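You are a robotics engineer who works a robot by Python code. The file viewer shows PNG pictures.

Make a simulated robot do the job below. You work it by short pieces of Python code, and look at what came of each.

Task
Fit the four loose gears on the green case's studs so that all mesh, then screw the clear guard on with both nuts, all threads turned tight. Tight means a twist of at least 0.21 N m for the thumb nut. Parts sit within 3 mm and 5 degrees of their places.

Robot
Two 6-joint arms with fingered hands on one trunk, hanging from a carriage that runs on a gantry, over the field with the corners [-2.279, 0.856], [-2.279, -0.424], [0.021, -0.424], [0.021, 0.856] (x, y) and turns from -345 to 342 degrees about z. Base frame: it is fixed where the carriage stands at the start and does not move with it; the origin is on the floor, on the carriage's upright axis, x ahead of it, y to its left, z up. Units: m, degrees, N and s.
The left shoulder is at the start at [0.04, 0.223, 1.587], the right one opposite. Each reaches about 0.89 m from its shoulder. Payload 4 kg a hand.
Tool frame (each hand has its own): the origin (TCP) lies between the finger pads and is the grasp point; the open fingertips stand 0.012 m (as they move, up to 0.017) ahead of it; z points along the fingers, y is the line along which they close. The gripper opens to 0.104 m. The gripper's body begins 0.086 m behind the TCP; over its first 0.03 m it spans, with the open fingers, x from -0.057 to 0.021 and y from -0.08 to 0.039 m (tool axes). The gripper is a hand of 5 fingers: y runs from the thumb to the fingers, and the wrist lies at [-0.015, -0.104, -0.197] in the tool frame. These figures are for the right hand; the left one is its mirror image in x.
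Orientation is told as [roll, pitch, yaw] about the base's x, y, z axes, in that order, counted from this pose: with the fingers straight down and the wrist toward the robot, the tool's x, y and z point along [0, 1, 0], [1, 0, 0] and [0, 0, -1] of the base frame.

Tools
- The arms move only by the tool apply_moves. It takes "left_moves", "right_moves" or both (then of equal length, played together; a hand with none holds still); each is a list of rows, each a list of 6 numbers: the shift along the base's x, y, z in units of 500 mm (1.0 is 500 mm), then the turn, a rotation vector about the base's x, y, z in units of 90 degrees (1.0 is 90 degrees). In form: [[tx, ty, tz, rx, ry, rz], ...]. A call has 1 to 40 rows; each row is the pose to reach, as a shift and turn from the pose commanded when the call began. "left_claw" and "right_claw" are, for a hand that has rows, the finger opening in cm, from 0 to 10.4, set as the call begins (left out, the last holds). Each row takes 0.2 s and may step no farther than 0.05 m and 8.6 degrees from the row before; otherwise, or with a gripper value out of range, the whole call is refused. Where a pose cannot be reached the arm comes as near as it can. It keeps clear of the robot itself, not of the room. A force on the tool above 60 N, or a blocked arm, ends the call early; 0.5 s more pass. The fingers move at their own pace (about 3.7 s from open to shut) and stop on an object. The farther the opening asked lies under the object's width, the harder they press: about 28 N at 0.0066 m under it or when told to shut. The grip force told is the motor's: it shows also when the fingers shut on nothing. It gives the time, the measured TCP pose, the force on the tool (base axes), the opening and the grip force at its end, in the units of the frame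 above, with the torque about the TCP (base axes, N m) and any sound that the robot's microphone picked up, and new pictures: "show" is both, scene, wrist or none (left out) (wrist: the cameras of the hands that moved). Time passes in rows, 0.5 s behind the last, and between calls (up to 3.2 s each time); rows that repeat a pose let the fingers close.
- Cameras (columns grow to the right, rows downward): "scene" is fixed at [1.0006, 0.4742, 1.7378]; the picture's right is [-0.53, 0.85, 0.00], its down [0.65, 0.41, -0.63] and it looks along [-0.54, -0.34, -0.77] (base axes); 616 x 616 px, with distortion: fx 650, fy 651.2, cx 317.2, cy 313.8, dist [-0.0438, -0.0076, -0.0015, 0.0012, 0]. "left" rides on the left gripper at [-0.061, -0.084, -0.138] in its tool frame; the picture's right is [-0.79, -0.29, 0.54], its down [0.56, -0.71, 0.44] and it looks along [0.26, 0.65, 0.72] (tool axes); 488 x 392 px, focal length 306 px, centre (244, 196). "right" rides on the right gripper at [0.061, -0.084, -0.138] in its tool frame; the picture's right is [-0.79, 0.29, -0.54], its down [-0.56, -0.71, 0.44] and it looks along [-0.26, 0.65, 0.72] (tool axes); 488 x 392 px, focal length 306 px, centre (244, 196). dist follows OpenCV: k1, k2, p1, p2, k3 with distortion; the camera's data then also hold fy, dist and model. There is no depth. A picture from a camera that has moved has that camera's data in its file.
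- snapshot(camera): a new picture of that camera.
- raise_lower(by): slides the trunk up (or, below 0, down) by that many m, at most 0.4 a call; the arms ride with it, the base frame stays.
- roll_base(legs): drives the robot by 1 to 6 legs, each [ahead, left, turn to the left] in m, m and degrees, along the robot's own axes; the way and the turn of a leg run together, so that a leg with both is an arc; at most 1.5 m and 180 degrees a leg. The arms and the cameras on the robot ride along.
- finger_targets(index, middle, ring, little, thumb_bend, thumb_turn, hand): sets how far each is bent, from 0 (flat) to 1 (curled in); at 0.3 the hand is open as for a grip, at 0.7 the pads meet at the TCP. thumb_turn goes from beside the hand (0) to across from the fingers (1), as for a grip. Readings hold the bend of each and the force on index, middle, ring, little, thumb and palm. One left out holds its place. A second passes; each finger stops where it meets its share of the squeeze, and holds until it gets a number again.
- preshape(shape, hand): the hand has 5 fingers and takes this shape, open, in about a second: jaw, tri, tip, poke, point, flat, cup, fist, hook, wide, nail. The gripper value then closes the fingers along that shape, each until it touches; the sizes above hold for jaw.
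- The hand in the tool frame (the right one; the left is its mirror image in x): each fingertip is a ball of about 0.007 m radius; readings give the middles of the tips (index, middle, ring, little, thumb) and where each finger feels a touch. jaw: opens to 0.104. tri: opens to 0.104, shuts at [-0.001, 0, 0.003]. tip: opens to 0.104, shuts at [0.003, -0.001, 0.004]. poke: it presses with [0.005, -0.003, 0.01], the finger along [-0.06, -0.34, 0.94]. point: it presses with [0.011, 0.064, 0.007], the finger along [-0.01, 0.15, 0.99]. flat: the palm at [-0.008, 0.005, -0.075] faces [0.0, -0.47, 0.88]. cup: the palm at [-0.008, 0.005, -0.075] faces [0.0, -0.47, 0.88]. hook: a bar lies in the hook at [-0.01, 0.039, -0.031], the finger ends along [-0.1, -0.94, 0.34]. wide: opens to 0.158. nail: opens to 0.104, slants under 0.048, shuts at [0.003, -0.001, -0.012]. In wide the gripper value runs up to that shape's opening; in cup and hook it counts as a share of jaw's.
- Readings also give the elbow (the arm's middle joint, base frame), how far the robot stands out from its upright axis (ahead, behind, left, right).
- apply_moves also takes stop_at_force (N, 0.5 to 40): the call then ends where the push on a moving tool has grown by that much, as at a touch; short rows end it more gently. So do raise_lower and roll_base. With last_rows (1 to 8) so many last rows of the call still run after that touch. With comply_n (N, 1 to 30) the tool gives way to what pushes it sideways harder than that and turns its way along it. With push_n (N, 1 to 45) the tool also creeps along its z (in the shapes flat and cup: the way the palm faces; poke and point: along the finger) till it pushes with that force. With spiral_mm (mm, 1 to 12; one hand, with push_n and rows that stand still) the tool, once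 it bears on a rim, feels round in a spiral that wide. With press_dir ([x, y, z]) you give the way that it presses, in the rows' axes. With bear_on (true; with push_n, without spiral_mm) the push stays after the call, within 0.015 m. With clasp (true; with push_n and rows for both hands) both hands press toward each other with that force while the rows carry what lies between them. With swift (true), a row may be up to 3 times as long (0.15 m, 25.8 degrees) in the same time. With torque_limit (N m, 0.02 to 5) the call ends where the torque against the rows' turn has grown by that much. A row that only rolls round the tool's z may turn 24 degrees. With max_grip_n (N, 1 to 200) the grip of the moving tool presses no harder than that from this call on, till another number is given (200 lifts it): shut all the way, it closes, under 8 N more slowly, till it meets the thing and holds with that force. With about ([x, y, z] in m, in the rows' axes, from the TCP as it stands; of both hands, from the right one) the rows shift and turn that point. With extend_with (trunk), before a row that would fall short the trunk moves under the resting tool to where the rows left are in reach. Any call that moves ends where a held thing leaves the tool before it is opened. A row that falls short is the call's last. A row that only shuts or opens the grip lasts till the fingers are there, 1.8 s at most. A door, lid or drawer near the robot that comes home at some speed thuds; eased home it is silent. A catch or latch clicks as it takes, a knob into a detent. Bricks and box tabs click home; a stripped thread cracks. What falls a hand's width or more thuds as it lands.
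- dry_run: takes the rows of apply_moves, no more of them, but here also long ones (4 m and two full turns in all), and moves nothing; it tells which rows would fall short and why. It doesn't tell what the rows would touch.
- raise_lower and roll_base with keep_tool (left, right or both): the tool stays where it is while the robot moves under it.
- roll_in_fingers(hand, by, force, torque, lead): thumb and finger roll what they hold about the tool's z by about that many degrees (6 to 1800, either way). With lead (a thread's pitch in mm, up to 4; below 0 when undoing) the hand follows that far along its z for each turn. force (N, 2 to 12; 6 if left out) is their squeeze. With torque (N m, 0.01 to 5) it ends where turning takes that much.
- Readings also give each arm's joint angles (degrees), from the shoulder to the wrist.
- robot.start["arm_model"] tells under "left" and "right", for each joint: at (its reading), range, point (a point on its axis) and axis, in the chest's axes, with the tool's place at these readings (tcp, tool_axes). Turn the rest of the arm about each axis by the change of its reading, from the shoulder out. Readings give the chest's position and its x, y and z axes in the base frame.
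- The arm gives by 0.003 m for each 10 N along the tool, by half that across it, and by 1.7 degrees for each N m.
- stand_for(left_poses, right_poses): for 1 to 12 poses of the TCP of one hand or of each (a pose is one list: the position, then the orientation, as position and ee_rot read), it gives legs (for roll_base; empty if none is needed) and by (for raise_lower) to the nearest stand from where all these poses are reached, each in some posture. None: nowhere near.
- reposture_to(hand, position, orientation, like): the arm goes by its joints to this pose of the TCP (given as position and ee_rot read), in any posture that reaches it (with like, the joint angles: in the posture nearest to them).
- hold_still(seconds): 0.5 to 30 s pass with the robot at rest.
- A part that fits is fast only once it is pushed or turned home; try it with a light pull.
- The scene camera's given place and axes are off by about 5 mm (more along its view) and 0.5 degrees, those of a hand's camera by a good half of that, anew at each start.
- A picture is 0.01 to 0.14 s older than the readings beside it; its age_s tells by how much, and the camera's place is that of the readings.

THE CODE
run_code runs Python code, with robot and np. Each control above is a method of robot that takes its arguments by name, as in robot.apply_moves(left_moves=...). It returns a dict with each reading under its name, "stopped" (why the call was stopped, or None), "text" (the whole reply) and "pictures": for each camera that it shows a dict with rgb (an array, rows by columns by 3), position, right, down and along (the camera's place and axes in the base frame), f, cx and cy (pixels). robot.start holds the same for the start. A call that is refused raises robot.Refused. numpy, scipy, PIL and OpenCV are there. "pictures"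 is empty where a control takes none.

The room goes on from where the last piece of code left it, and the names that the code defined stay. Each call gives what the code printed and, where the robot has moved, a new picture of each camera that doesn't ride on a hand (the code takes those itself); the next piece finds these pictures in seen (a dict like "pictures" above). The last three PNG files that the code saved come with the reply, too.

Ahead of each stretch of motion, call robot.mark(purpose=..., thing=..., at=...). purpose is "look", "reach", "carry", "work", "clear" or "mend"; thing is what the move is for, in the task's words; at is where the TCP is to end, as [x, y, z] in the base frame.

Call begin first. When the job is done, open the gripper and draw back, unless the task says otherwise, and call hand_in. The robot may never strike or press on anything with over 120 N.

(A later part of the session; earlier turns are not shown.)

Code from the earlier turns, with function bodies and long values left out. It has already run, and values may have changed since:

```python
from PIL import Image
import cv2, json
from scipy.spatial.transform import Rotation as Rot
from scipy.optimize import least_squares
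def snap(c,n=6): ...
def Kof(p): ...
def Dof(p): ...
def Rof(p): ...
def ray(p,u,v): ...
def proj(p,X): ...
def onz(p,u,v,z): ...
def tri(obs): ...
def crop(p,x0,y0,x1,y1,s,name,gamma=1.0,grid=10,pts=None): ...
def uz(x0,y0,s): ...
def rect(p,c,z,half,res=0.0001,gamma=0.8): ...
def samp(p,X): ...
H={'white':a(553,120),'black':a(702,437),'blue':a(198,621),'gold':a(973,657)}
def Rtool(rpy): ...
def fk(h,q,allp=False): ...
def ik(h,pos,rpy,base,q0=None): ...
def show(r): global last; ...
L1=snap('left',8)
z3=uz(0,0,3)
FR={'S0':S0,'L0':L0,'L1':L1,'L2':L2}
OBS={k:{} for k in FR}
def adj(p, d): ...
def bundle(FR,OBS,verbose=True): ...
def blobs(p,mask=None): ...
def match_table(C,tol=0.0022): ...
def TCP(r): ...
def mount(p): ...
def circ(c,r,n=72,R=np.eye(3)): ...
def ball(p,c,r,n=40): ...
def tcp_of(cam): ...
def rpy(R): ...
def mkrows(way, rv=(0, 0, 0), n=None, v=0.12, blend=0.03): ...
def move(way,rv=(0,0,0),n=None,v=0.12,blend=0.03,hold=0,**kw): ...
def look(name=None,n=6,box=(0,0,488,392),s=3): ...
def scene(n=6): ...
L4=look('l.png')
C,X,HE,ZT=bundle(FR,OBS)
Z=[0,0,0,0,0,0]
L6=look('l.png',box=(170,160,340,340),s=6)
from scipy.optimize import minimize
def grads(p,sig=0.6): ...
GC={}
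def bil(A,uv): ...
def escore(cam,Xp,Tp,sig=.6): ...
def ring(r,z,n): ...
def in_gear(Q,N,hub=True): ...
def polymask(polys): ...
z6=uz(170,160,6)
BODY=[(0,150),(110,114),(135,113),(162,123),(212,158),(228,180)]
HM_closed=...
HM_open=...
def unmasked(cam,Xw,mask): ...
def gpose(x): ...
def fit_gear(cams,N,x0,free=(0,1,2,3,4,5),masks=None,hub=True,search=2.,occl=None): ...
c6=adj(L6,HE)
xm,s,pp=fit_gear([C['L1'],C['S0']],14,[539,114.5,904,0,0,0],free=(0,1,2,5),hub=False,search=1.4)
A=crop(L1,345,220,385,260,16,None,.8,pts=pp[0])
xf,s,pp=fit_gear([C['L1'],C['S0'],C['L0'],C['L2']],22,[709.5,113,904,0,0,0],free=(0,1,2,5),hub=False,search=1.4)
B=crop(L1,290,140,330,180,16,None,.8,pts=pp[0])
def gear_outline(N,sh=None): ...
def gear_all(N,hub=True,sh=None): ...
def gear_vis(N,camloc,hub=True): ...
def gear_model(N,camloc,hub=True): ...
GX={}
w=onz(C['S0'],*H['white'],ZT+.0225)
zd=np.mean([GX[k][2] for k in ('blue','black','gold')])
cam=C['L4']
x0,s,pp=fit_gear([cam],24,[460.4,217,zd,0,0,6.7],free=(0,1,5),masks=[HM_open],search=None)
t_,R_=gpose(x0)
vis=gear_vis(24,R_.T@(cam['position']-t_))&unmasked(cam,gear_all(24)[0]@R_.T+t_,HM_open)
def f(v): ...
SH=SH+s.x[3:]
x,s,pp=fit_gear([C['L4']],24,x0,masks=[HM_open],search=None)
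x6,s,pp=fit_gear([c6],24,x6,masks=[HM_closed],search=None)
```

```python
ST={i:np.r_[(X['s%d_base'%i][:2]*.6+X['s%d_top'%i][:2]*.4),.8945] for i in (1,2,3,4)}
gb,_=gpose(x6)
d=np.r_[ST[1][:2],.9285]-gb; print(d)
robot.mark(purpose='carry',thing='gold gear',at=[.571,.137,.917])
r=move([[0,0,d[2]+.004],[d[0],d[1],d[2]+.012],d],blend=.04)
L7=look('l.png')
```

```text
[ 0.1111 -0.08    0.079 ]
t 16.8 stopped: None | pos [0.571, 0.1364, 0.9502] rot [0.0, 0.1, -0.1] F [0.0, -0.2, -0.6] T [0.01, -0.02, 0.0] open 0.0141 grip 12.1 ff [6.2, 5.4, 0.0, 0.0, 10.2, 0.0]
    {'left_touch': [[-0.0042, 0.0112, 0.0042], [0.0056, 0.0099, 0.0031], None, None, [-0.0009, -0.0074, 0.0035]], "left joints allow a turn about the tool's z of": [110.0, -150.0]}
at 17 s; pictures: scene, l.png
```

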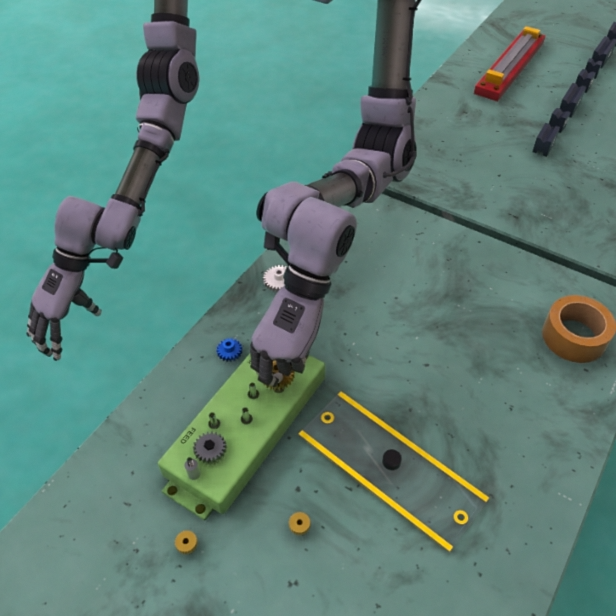

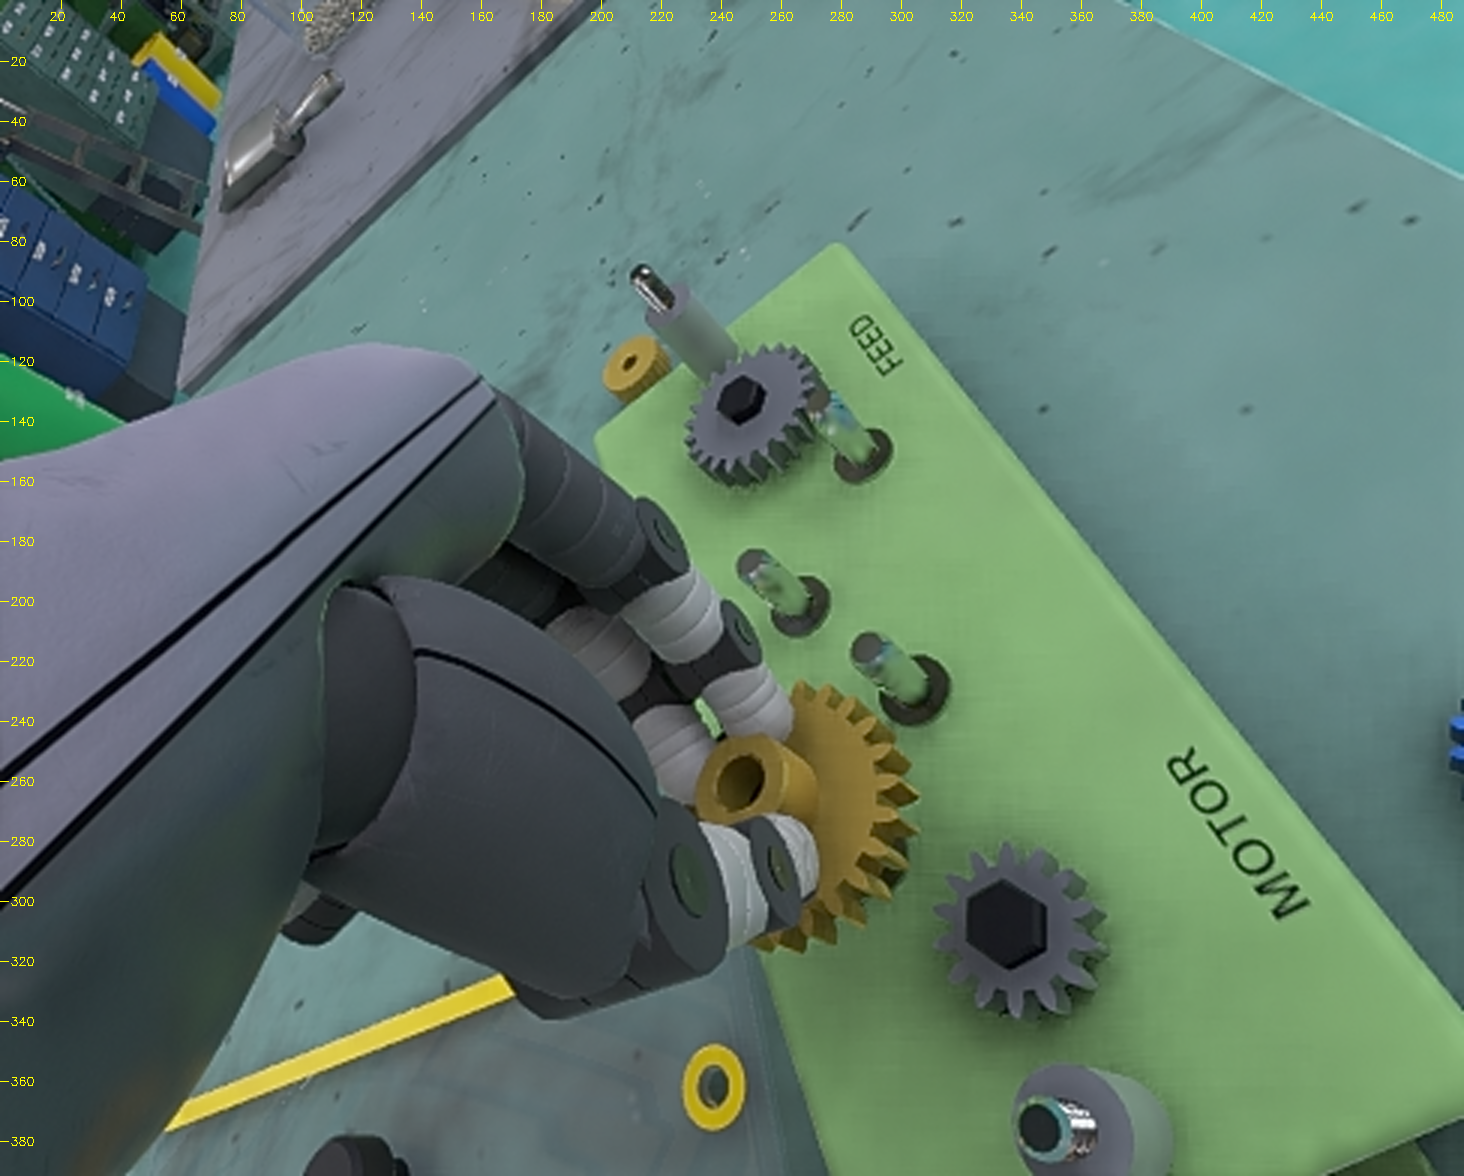

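```python
def fit_circle(cam,c,rs,mask=None,stud=None,rng=1.5,free_r=False):
    # horizontal circle(s) about c; returns the image place of the centre and the score
    Pp=np.vstack([ring(r,0,48)[0] for r in rs]); Tt=np.vstack([ring(r,0,48)[1] for r in rs]); ok=unmasked(cam,Pp+c,mask)
    if stud is not None:
        d=cam['position']-(Pp+c); d/=np.linalg.norm(d,axis=1,keepdims=True); Q=Pp[:,None]+d[:,None]*np.arange(0,.06,.0005)[None,:,None]
        ok&=~((np.hypot(Q[...,0],Q[...,1])<stud[0])&(Q[...,2]<stud[1])).any(1)
    if ok.mean()<.5: return None
    Pp,Tt=Pp[ok],Tt[ok]; Rc=Rof(cam)[:,:2]
    f=lambda v:-escore(cam,c+Pp*(1+(v[2]/10 if len(v)>2 else 0))+Rc@v[:2]/1000,Tt).mean()
    gs=np.arange(-rng,rng+.01,.3); v=min([np.array([i,j]) for i in gs for j in gs],key=f)
    if free_r: v=np.r_[v,0]
    n=len(v); s=minimize(f,v,method='Nelder-Mead',options=dict(initial_simplex=v+np.vstack([np.zeros(n),np.eye(n)*.2]),xatol=.005))
    return proj(cam,c+Rc@s.x[:2]/1000)[0],-s.fun,s.x
FR['L7']=L7
OBS['L7']={k:z3(*v) for k,v in dict(s2_base=(914,690),s3_base=(799,605),s4_base=(863,455),s2_top=(867,648),s3_top=(752,562),nutA=(630,363),postM_top=(1039,1124),postF_top=(640,273),ring1=(713,1087)).items()}
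C['L7']=adj(L7,HE); match_table(C,0.003); C,X,HE,ZT=bundle(FR,OBS)
for i in (2,3,4): print(fit_circle(C['L7'],X['s%d_base'%i],[.008],stud=(.005,.026),free_r=True))
print(fit_circle(C['L7'],X['ring1'],[.0045],free_r=True),fit_circle(C['L7'],X['ring1'],[.010],free_r=True))
print(fit_circle(C['L4'],np.r_[X['postM_top'][:2],.9235],[.008],stud=(.0035,.015),free_r=True))
print(fit_circle(C['L4'],X['postM_top'],[.0024],free_r=True,rng=.6))
x7,s,pp=fit_gear([C['L7']],24,np.r_[ST[1][:2]*1000,938.5,0,0,7.4],masks=[HM_closed],search=1.4); print('gold',x7,s,gpose(x7)[0],X['s1_base'],X['s1_top'])
xm7,s,pm=fit_gear([C['L7']],14,xm,hub=False,search=None); print(xm7)
crop(L7,220,170,400,392,6,'l.png',.8,pts=np.vstack([pp[0],pm[0]]+[proj(C['L7'],circ(X['s%d_base'%i],.008)) for i in (2,3)]+[proj(C['L7'],circ(X['s%d_top'%i]-[0,0,.002],.004)) for i in (2,3)]))
```

```text
handeye [-0.067   0.1059 -0.0848] [0.0014 0.0002 0.0002] sd [0.0814 0.0687 0.1016] [0.0019 0.0019 0.0019] table 0.8495252718415737 0.0020029039904399908
S0 80 [-0.029   0.0222 -0.0742] [ 0.0034  0.0003 -0.0085] med 0.07
L0 74 [0.0861 0.0139 0.0275] [-0.0002 -0.0003  0.0002] med 0.09
L1 73 [-0.0314 -0.0154 -0.0248] [0.0003 0.0002 0.0002] med 0.09
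L2 57 [-0.013   0.0115 -0.0124] [-0.      0.0004 -0.    ] med 0.07
L3 29 [-0.047   0.0028  0.0044] [-0.0009 -0.0004 -0.0006] med 0.09
L4 22 [ 0.0364  0.0063 -0.0962] [ 0.0004 -0.0004 -0.0005] med 0.05
L7 24 [-0.0381 -0.0083  0.0928] [0.0005 0.0005 0.0008] med 0.06
(array([304.0281, 229.4784]), np.float64(2.63273789464822), array([-0.2711, -0.029 ,  1.1859]))
(array([266.3629, 201.7359]), np.float64(2.445964388164523), array([0.2753, 0.2977, 1.5172]))
(array([287.7965, 150.849 ]), np.float64(1.967872474391743), array([ 0.5163, -0.4051,  0.4772]))
(array([237.2399, 361.6911]), np.float64(2.759683528516751), array([-0.1048, -0.0482,  1.3109])) (array([237.2649, 361.6807]), np.float64(2.4688070959033426), array([-0.0847, -0.0566,  0.1426]))
(array([342.104 ,  57.1824]), np.float64(1.5436335218554353), array([-0.219 ,  0.4183,  1.36  ]))
(array([331.2009,  29.815 ]), np.float64(2.861954749203694), array([-0.3665, -0.135 ,  1.899 ]))
gold [569.6878 137.5171 938.0828   2.2851   1.2287  10.2577] 1.9247557553087242 [0.5695 0.1379 0.9281] [0.5695 0.1378 0.895 ] [0.569  0.1375 0.9203]
[538.9616 114.1338 905.5552  -0.2241  -0.6581   0.0083]
at 17 s; pictures: l.png
```

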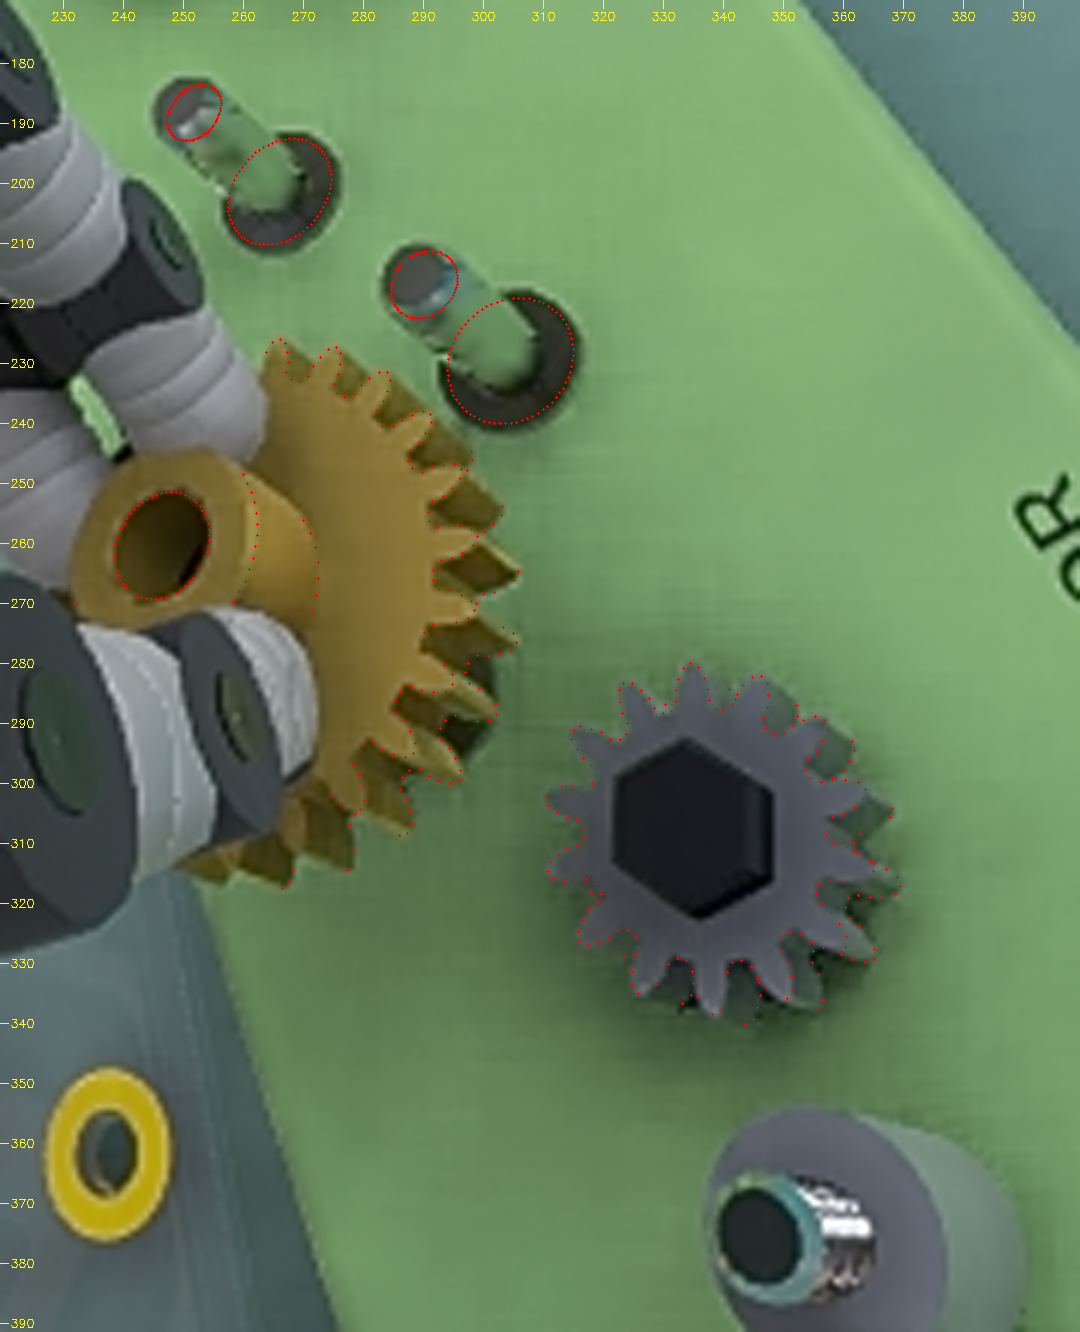

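```python
def insert_rows(cam,pb,Rcorr,xy,zs,nal=3):
    # pb: part's bottom centre; Rcorr: rotation vector (deg); zs: heights of that point
    t,_=tcp_of(cam); rows=[]
    for i,z in enumerate(zs):
        s=min(1,(i+1)/nal); rv=np.array(Rcorr)*s; Rm=Rot.from_rotvec(np.radians(rv)).as_matrix()
        d=np.r_[(np.array(xy)-pb[:2])*s,z-pb[2]]+(Rm-np.eye(3))@(t-pb); rows.append(list(d/.5)+list(rv/90))
    return rows
def wrap(a,p): return (a+p/2)%p-p/2
def gear_corr(x,N,ph):
    pb,Rg=gpose(x); Rt=Rot.from_euler('z',x[5]+wrap(ph-x[5],360/N),degrees=True).as_matrix()
    return pb,np.degrees(Rot.from_matrix(Rt@Rg.T).as_rotvec())
def mesh_phase(cA,NA,phA,cB,NB):
    al=np.degrees(np.arctan2(cB[1]-cA[1],cB[0]-cA[0])); a_=NA*(al-phA)/360
    return wrap(al+180-(.5-a_)*360/NB,360/NB)
ST={i:np.r_[(X['s%d_base'%i][:2]*.6+X['s%d_top'%i][:2]*.4),.895] for i in (1,2,3,4)}
ph=mesh_phase(xm7[:2]/1000,14,xm7[5],ST[1],24); pb,rv=gear_corr(x7,24,ph); print(ph,rv)
zs=[.9265,.9245,.9225,.921,.9195,.918,.916,.913,.910,.9075,.9055,.904,.902,.8995,.8975,.896,.895,.8942,.8935]
r=show(robot.apply_moves(left_moves=insert_rows(C['L7'],pb,rv,ST[1][:2],zs),stop_at_force=4))
L8=look('l.png')
```

```text
7.382115266742261 [-2.3154 -1.1711 -2.8751]
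t 18.9 stopped: stopped in row 8 (left hand): the force on the tool changed by as much as was asked; the commanded pose now lies on the row's line, as far along as the tool got | pos [0.571, 0.1372, 0.9418] rot [-2.3, -1.4, -3.1] F [-0.8, -0.1, -0.6] T [-0.01, 0.01, 0.06] open 0.0139 grip 11.9 ff [6.0, 4.4, 0.0, 0.1, 10.1, 0.0]
    {'left_touch': [[-0.0038, 0.0104, 0.0027], [0.0065, 0.0092, 0.0026], None, None, [-0.0017, -0.0077, 0.0031]], "left joints allow a turn about the tool's z of": [100.0, -150.0], 'stopped in row 8 (left hand)': "the force on the tool changed by as much as was asked; the commanded pose now lies on the row's line, as far along as the tool got"}
at 19 s; pictures: scene, l.png
```

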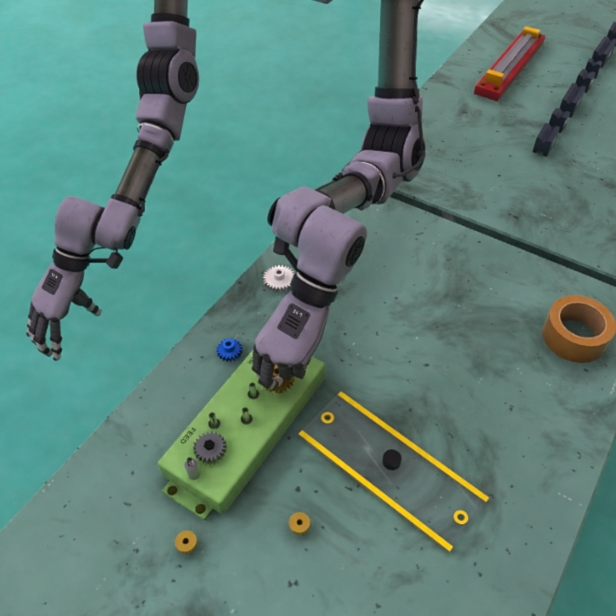

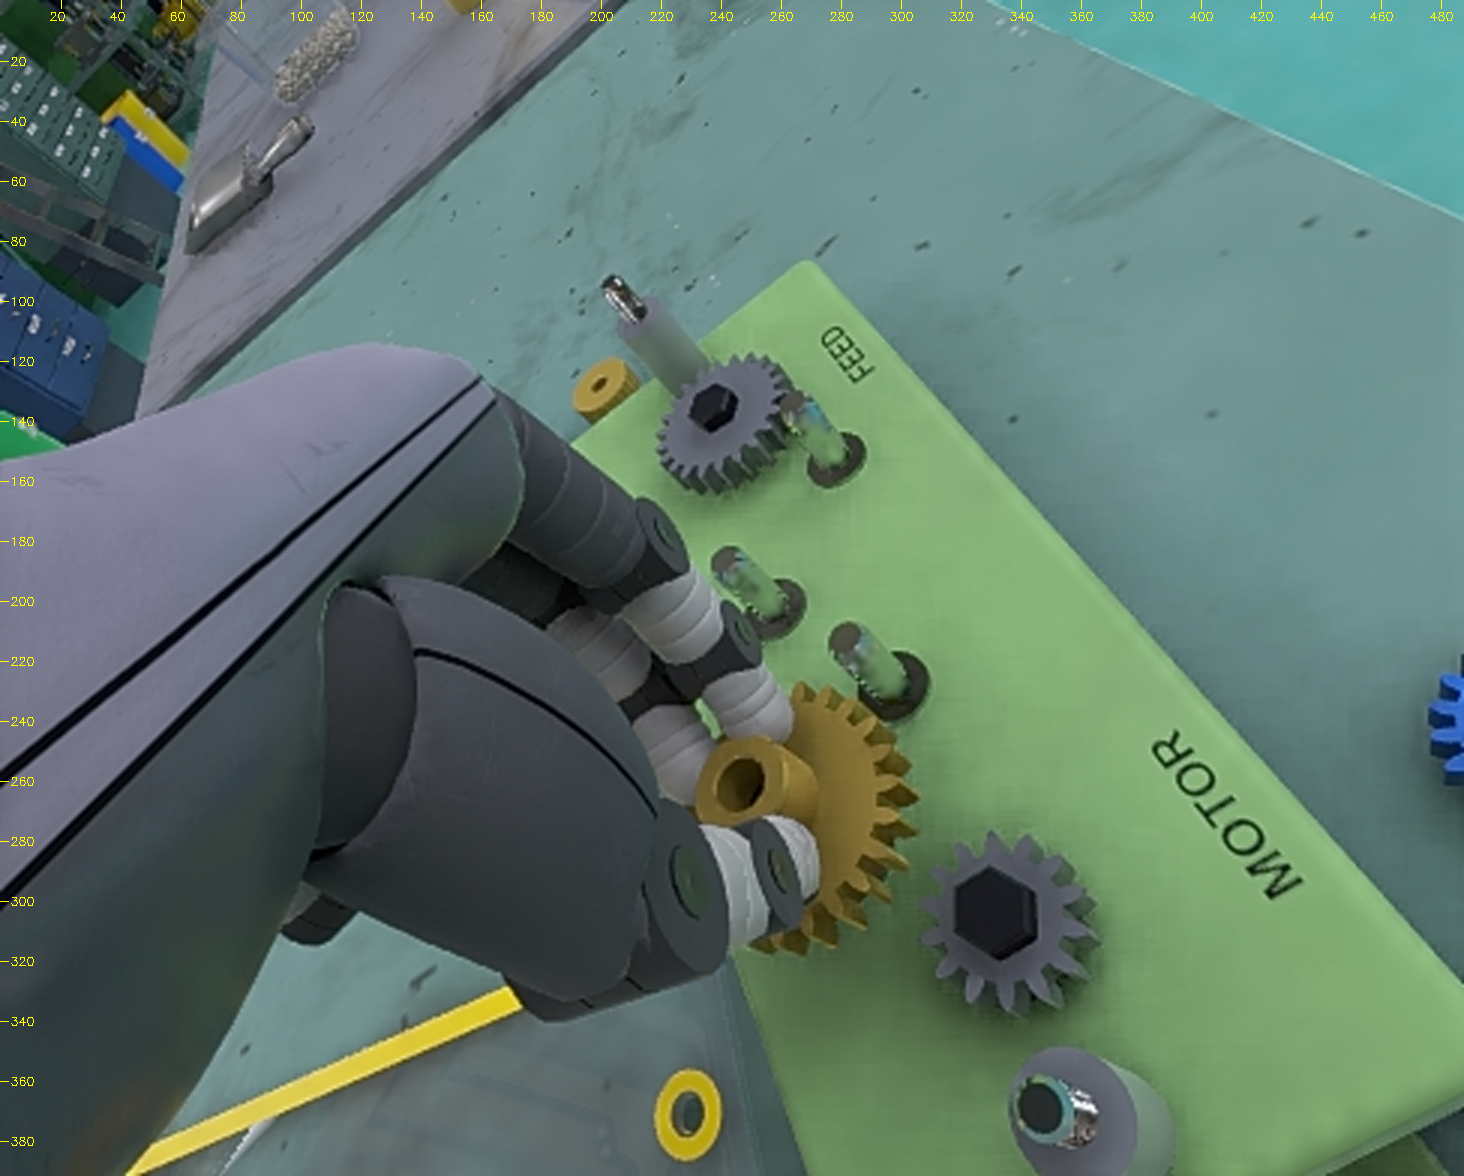

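```python
def cyl_occl(cyls):
    def f(cam,W):
        d=cam['position']-W; d/=np.linalg.norm(d,axis=1,keepdims=True); Q=W[:,None]+d[:,None]*np.arange(.001,.10,.001)[None,:,None]; o=np.zeros(len(W),bool)
        for c,r,z0,z1 in cyls: o|=((np.hypot(Q[...,0]-c[0],Q[...,1]-c[1])<r)&(Q[...,2]>z0)&(Q[...,2]<z1)).any(1)
        return o
    return f
def auto_obs(cam,mask,studs=(1,2,3,4),gears=True,ring_=True,posts=True,rng=1.5):
    o={}; oc=cyl_occl([(X['postM_top'],.0095,.89,.925),(X['postM_top'],.0045,.89,.94)]+[(ST[i],.0055,.89,.921) for i in ST])
    for i in studs:
        r_=fit_circle(cam,X['s%d_base'%i],[.009],mask,stud=(.0055,.026),rng=rng)
        if r_: o['s%d_base'%i]=tuple(r_[0])
    if ring_:
        for k in ('ring1','ring2'):
            r_=fit_circle(cam,X[k],[.0051,.0101],mask,rng=rng)
            if r_ and r_[1]>1.7: o[k]=tuple(r_[0])
    if posts:
        for k in ('postM_top','postF_top'):
            if np.linalg.norm(X[k]-cam['position'])<.27:
                r_=fit_circle(cam,X[k],[.00285],mask,rng=min(rng,1.2))
                if r_: o[k]=tuple(r_[0])
    if gears:
        for k,N,x_ in (('motor',14,xm),('feed',22,xf)):
            c=x_[:3]/1000; cc=circ(c,N/1000)
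            if (unmasked(cam,cc,mask)&~oc(cam,cc)).mean()<.6: continue
            y,s,_=fit_gear([cam],N,x_,free=(0,1,5),masks=[mask],hub=False,search=.67 if rng>1 else None,occl=oc); o[k]=tuple(proj(cam,y[:3]/1000)[0])
    return o
def table_obs(p,cam,tol=4):
    if 'bl' not in p: p['bl']=blobs(p)
    o={}
    if len(p['bl'])==0: return o
    for k in X:
        if k.startswith('t_') and (X[k]-cam['position'])@cam['along']>.05:
            sg=int(k.split('_')[1]); e=np.linalg.norm(p['bl'][:,:2]-proj(cam,X[k]),axis=1)+99*(p['bl'][:,2]!=sg)
            if e.min()<tol: o[k]=tuple(p['bl'][e.argmin(),:2])
    return o
def pnp(p,o):
    Xs=np.array([X[k] for k in o]); uv=np.array([o[k] for k in o])
    def res(d):
        e=(proj(adj(p,HE+d),Xs)-uv)/.15; n=np.linalg.norm(e,axis=1,keepdims=True)+1e-9
        return np.r_[d[:3]/np.radians(.1),d[3:]/.0008,(e/n*np.sqrt(4*np.log1p(n*n/4))).ravel()]
    def res0(d): return np.r_[d[:3]/np.radians(.1),d[3:]/.0008,((proj(adj(p,HE+d),Xs)-uv)/.3).ravel()]
    d=least_squares(res0,np.zeros(6),x_scale=.001,loss='soft_l1').x; d=least_squares(res,d,x_scale=.001).x
    cam=adj(p,HE+d); return cam,d,dict(zip(o,np.linalg.norm(proj(cam,Xs)-uv,axis=1).round(2).tolist()))
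def locate(p,mask,**kw):
    cam=adj(p,HE); o=table_obs(p,cam)
    if len(o)>=2: cam,d,e=pnp(p,o)
    o=table_obs(p,cam,2.); o.update({k:v for k,v in auto_obs(cam,mask,**kw).items() if k in X}); 
    if not o: print('no features'); return cam,o
    cam,d,e=pnp(p,o)
    print('locate n',len(o),'d',np.degrees(d[:3]),d[3:],'med',np.median(list(e.values())),{k:v for k,v in e.items() if k[:2]!='t_'})
    return cam,o
xm=np.r_[539.2,114.2,905.2,0,0,0.]; xf[2]=905.2
for f_,m,studs in (('S0',None,(1,2,3,4)),('L0',None,(1,2,3,4)),('L1',None,(1,2,3,4)),('L2',None,(1,2,3,4)),('L3',HM_open,(1,2,3,4)),('L4',HM_open,(1,2,3)),('L7',HM_closed,(2,3,4))):
    o=auto_obs(C[f_],m,studs,rng=.6)
    if f_ in('L1','L2','L3','L4'): o.pop('ring2',None)
    OBS[f_].update(o)
C,X,HE,ZT=bundle(FR,OBS,False)
c8,o=locate(L8,HM_closed,studs=(2,3,4)); FR['L8']=L8; OBS['L8']=o; C['L8']=c8
match_table(C,0.002); C,X,HE,ZT=bundle(FR,OBS)
for k in X:
    if not k.startswith('t_'): print(k,X[k])
ch=[X['motor']]+[X['s%d_base'%i] for i in (1,2,3,4)]+[X['feed']]; print([round(1000*np.linalg.norm((ch[i+1]-ch[i])[:2]),2) for i in range(5)])
x8,s,pp=fit_gear([C['L8']],24,np.r_[ST[1][:2]*1000,929.5,0,0,7.4],masks=[HM_closed],search=1.4); print('gold',x8,s,gpose(x8)[0])
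x7,s,_=fit_gear([C['L7']],24,x7,masks=[HM_closed],search=None); print('gold7',x7,s,gpose(x7)[0])
crop(L8,220,210,320,330,8,'l.png',.8,pts=pp[0])
```

```text
locate n 27 d [-0.0995  0.0491 -0.0873] [-0.0006  0.0008 -0.0003] med 0.05 {'s2_base': 0.42, 's3_base': 0.96, 's4_base': 0.3, 'ring1': 0.08, 'postM_top': 0.04, 'motor': 0.05, 'feed': 0.06}
handeye [-0.0682  0.1399 -0.0692] [ 0.0015  0.0002 -0.0002] sd [0.0761 0.0651 0.0957] [0.0019 0.0019 0.0018] table 0.8495216786112276 0.0019901201230171505
S0 83 [-0.0372  0.0317 -0.0407] [ 0.0031 -0.0002 -0.0088] med 0.06
L0 72 [ 0.1007 -0.0051  0.0462] [-0.0002 -0.0005  0.0002] med 0.08
L1 74 [-0.0221 -0.0275 -0.0207] [0.0003 0.0001 0.0001] med 0.08
L2 59 [ 0.0028 -0.002  -0.0047] [ 0.0001  0.0004 -0.    ] med 0.06
L3 31 [-0.0128 -0.0005  0.0078] [-0.0008 -0.0003 -0.0005] med 0.09
L4 23 [ 0.0527 -0.0151 -0.0771] [ 0.0007 -0.0005 -0.0005] med 0.06
L7 40 [-0.0364  0.0209  0.1127] [0.0005 0.0002 0.0009] med 0.06
L8 32 [-0.0919  0.0435 -0.0713] [-0.0005  0.0006 -0.0002] med 0.04
black_bore [0.4182 0.0781 0.8719]
blue_bore [0.5302 0.0072 0.8725]
boltL [0.4769 0.1421 0.8599]
boltR [0.4774 0.0898 0.8582]
feed [0.7092 0.1125 0.9054]
feedhex [0.7095 0.1124 0.9098]
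gold_bore [0.4406 0.1702 0.8724]
motor [0.539  0.1139 0.9052]
motorhex [0.5391 0.114  0.9093]
nutA [0.8282 0.1574 0.866 ]
nutB [0.7223 0.2747 0.8658]
postF_sh [0.7525 0.1163 0.9238]
postF_top [0.7518 0.1163 0.9384]
postM_top [0.504  0.1162 0.9394]
ring1 [0.5534 0.2168 0.8547]
ring2 [0.5914 0.4621 0.8545]
s1_base [0.569  0.1375 0.8953]
s1_top [0.5689 0.1371 0.9204]
s2_base [0.5991 0.1105 0.8952]
s2_top [0.5989 0.1104 0.9208]
s3_base [0.6399 0.1271 0.8952]
s3_top [0.6402 0.1267 0.9201]
s4_base [0.6725 0.0915 0.8951]
s4_top [0.6725 0.0913 0.9202]
speck [0.6132 0.1839 0.8495]
speck2 [0.6766 0.2418 0.8495]
speck3 [0.6656 0.2663 0.8495]
[np.float64(38.2), np.float64(40.45), np.float64(43.98), np.float64(48.35), np.float64(42.31)]
gold [569.6289 137.2191 929.9006  -0.3292  -0.1113   7.56  ] 1.8916125947725937 [0.5696 0.1372 0.9199]
gold7 [569.5988 137.1314 938.2526   2.247    1.2886  10.1926] 1.9247668451882054 [0.5694 0.1375 0.9283]
at 19 s; pictures: l.png
```

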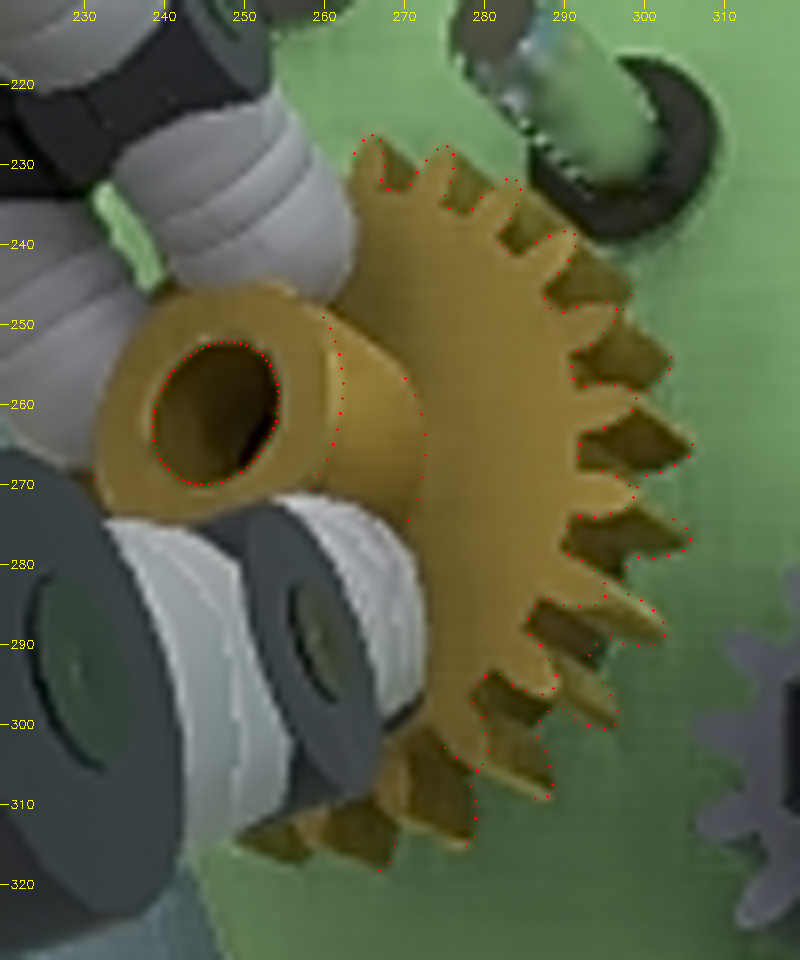

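```python
ST={i:np.r_[(X['s%d_base'%i][:2]*.7+X['s%d_top'%i][:2]*.3),.8952] for i in (1,2,3,4)}
xm[:3]=X['motor']*1000; xf[:3]=X['feed']*1000
pb,rv=gear_corr(x8,24,ph)
zs=[.9199,.9193,.9186,.9178,.917,.916,.914,.911,.908,.906,.9045,.903,.901,.8985,.8968,.8956,.8948,.894,.8935]
r=show(robot.apply_moves(left_moves=insert_rows(C['L8'],pb,[0,0,0],ST[1][:2],zs,nal=1),stop_at_force=6))
L9=look('l.png')
c9,o=locate(L9,HM_closed,studs=(2,4))
x9,s,pp=fit_gear([c9],24,np.r_[ST[1][:2]*1000,tcp_of(c9)[0][2]*1000-12,0,0,7.4],masks=[HM_closed],search=1.4); print('gold',x9,s,gpose(x9)[0])
```

```text
t 22.9 stopped: None | pos [0.571, 0.1368, 0.918] rot [-2.4, -1.5, -3.1] F [-0.8, -1.2, 4.1] T [-0.07, 0.03, 0.0] open 0.0139 grip 12.3 ff [6.6, 5.2, 0.1, 0.1, 13.8, 0.1]
    {'left_touch': [[-0.0038, 0.0111, 0.0026], [0.0059, 0.0095, 0.0027], None, None, [-0.0011, -0.0102, 0.0051]], "left joints allow a turn about the tool's z of": [100.0, -140.0]}
locate n 30 d [-0.0076  0.0193  0.0309] [0.0005 0.001  0.0002] med 0.07500000000000001 {'s2_base': 0.19, 's4_base': 0.33, 'ring1': 0.09, 'postM_top': 0.08, 'motor': 0.01, 'feed': 0.02}
gold [568.8695 137.2772 906.2942   0.3918  -0.3144   7.7559] 1.6624931218164876 [0.5689 0.1373 0.8963]
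at 23 s; pictures: scene, l.png
```

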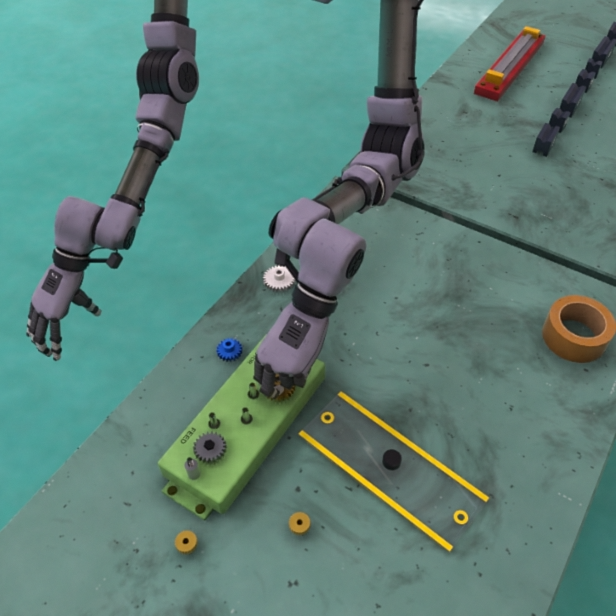

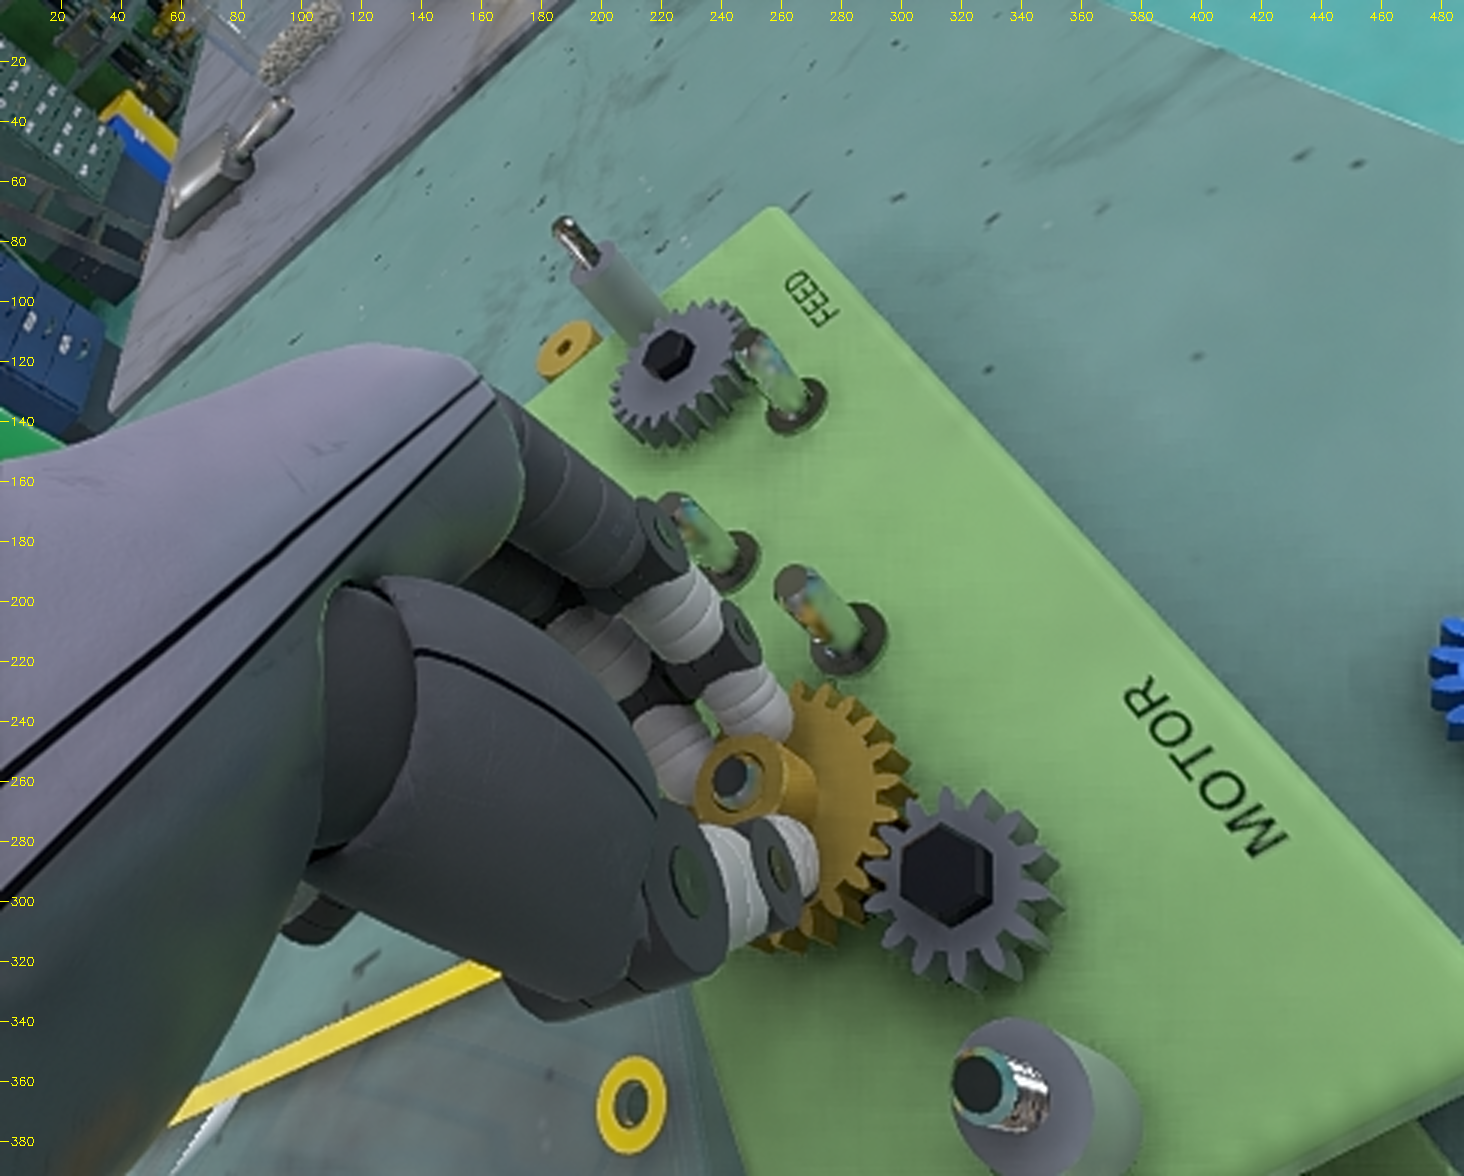

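```python
def rot_to(R,rpy_): return np.degrees(Rot.from_matrix(Rtool(rpy_)@R.T).as_rotvec())
t,R=tcp_of(c9); print(t,rpy(R))
print('hub in tool',R.T@(gpose(x9)[0]+[0,0,.018]-t))
robot.mark(purpose='clear',thing='gold gear',at=[float(t[0]),float(t[1]),float(t[2])])
r=show(robot.apply_moves(left_moves=[[0,0,.0012/.5,0,0,0]]*3,left_claw=3.2))
GRIPOFF=np.array([.0009,-.0008,0])
def grasp_xy(g,yaw): return (np.r_[g[:2],0]-Rtool([0,0,yaw])@GRIPOFF)[:2]
tg=np.r_[grasp_xy(X['black_bore'],-3),.890]
robot.mark(purpose='reach',thing='black gear',at=[float(tg[0]),float(tg[1]),.872])
d=tg-t
if r['left_opening']>.021:
    r=move([[0,0,.052],[d[0],d[1],.052],d],rv=rot_to(R,[0,0,-3]),blend=.04,v=.14)
    L10=look('l.png')
```

```text
[0.5709 0.1376 0.918 ] [-2.2682 -1.5325 -3.0287]
hub in tool [-0.0002 -0.0021  0.0036]
t 23.9 stopped: None | pos [0.572, 0.137, 0.9168] rot [-2.4, -1.5, -3.1] F [0.5, -0.2, 2.7] T [-0.01, -0.01, 0.01] open 0.0268 grip 0.0 ff [0.1, 0.6, 0.1, 0.0, 1.9, 0.0]
    {'left_mean force': [-0.56, -0.83, 3.65], 'left_touch': [None, [0.0146, 0.0172, 0.0101], None, None, [-0.0038, -0.0218, 0.0114]], 'right_mean force': [0.27, 0.19, -0.1], "left joints allow a turn about the tool's z of": [100.0, -140.0]}
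t 26.7 stopped: None | pos [0.4179, 0.0765, 0.8882] rot [0.1, 0.4, -2.8] F [-0.6, 0.4, 0.7] T [-0.01, -0.04, 0.02] open 0.0317 grip 0.0 ff [0.0, 0.0, 0.0, 0.0, 0.0, 0.0]
    {"left joints allow a turn about the tool's z of": [100.0, -40.0]}
at 27 s; pictures: scene, l.png
```

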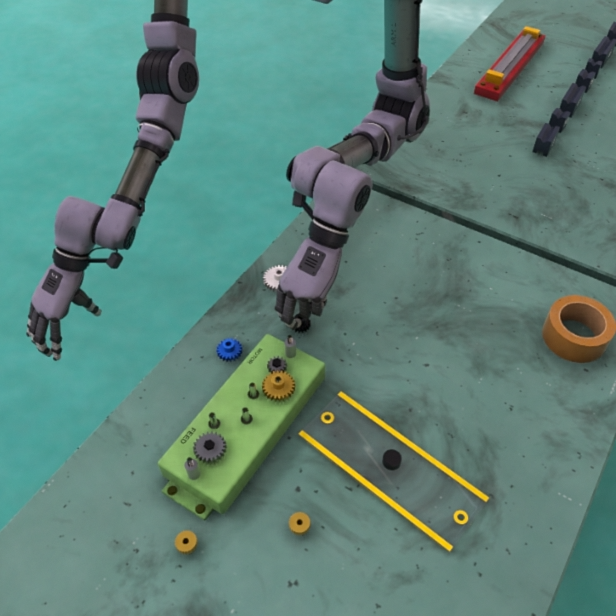

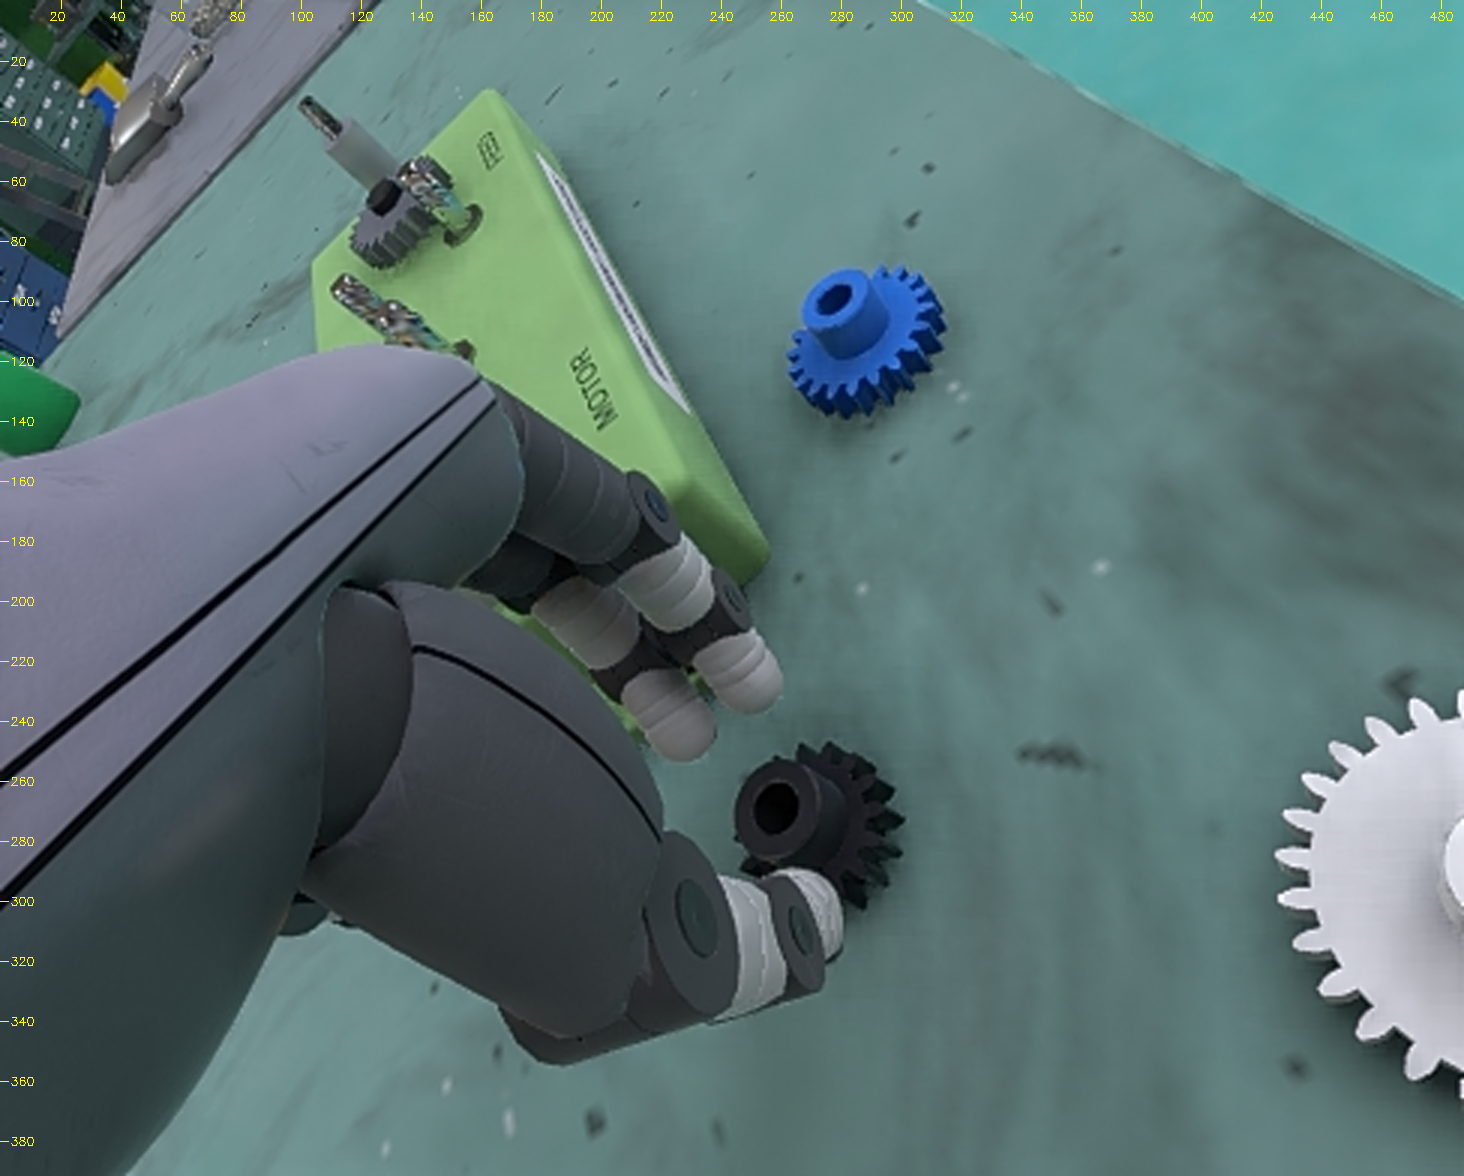

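```python
GRIPOFF=np.array([.0002,-.0018,0])
c10,o=locate(L10,HM_open,studs=(),gears=False,ring_=False,posts=False)
t,R=tcp_of(c10); print(t,rpy(R))
xb,s,pp=fit_gear([c10],16,np.r_[GX['black'][:2],859.6,0,0,.8],free=(0,1,5),masks=[HM_open],search=.7); print('black',xb,s)
xw,s,pp=fit_gear([c10],28,np.r_[GX['white'][:2],859.6,0,0,-2.6],free=(0,1,5),masks=[HM_open],search=.7); print('white',xw,s)
c6,o=locate(L6,HM_closed,studs=(),gears=False,ring_=False,posts=False); print('gold grasp',tcp_of(c6)[0])
Sx=scene(); print('gold seated',fit_gear([Sx],24,np.r_[ST[1][:2]*1000,905.3,0,0,7.5],free=(2,5),search=0)[:2])
ZG=0.8723
d=np.r_[grasp_xy(xb[:2]/1000,rpy(R)[2]),ZG]-t; print(d)
if np.linalg.norm(d[:2])<.005:
    r=move([[d[0],d[1],d[2]*.4],d],rv=rot_to(R,[0,0,rpy(R)[2]]),n=6,stop_at_force=4)
    r=show(robot.apply_moves(left_moves=[Z],left_claw=0,max_grip_n=12))
    L11=look('l.png',box=(170,160,340,340),s=6)
    c11,o=locate(L11,HM_closed,studs=(),gears=False,ring_=False,posts=False)
    x11,s,pp=fit_gear([c11],16,xb,masks=[HM_closed],search=1.4); print('black',x11,s,tcp_of(c11)[0])
    crop(L11,200,200,320,330,8,'l.png',.6,pts=pp[0])
```

```text
locate n 28 d [ 0.0455  0.0348 -0.0155] [-0.0003 -0.0006  0.0007] med 0.075 {}
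[0.419  0.0766 0.8889] [ 0.0762  0.3215 -2.8067]
black [418.2694  78.4123 859.6      0.       0.       0.9079] 1.7079402592462318
white [349.6282 -12.5744 859.6      0.       0.      -2.7629] 2.8859299089502706
locate n 16 d [ 0.1004  0.098  -0.0012] [ 0.0002 -0.0005 -0.0003] med 0.07 {}
gold grasp [0.4604 0.2162 0.872 ]
gold seated (array([568.9666, 137.3923, 905.2484,   0.    ,   0.    ,   6.9806]), np.float64(1.5078521982080142))
[ 0.0011  0.0015 -0.0166]
t 28.2 stopped: None | pos [0.4205, 0.0792, 0.8722] rot [0.1, 0.4, -2.8] F [0.0, -0.2, -0.1] T [-0.03, -0.04, 0.04] open 0.0317 grip 0.1 ff [0.0, 0.0, 0.0, 0.0, 0.0, 0.1]
    {"left joints allow a turn about the tool's z of": [110.0, -50.0]}
t 29.9 stopped: None | pos [0.4206, 0.0792, 0.8724] rot [0.1, 0.3, -2.8] F [0.4, 0.1, 0.2] T [0.01, -0.05, 0.01] open 0.0158 grip 11.9 ff [8.0, 2.8, 0.0, 0.1, 9.3, 0.0]
    {'left_mean force': [0.06, -0.2, 0.15], 'left_touch': [[-0.005, 0.0117, 0.0057], [0.0071, 0.0094, 0.0024], None, None, [-0.0005, -0.0071, 0.0022]], 'right_mean force': [-0.06, -0.13, 0.09], "left joints allow a turn about the tool's z of": [110.0, -50.0]}
locate n 25 d [ 0.027  -0.0005 -0.0522] [ 0.0004 -0.0009 -0.0006] med 0.06 {}
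black [418.178   78.5601 860.8787   1.7146   2.0158  -0.4834] 1.568132357185776 [0.4195 0.0794 0.8719]
at 30 s; pictures: scene, l.png
```

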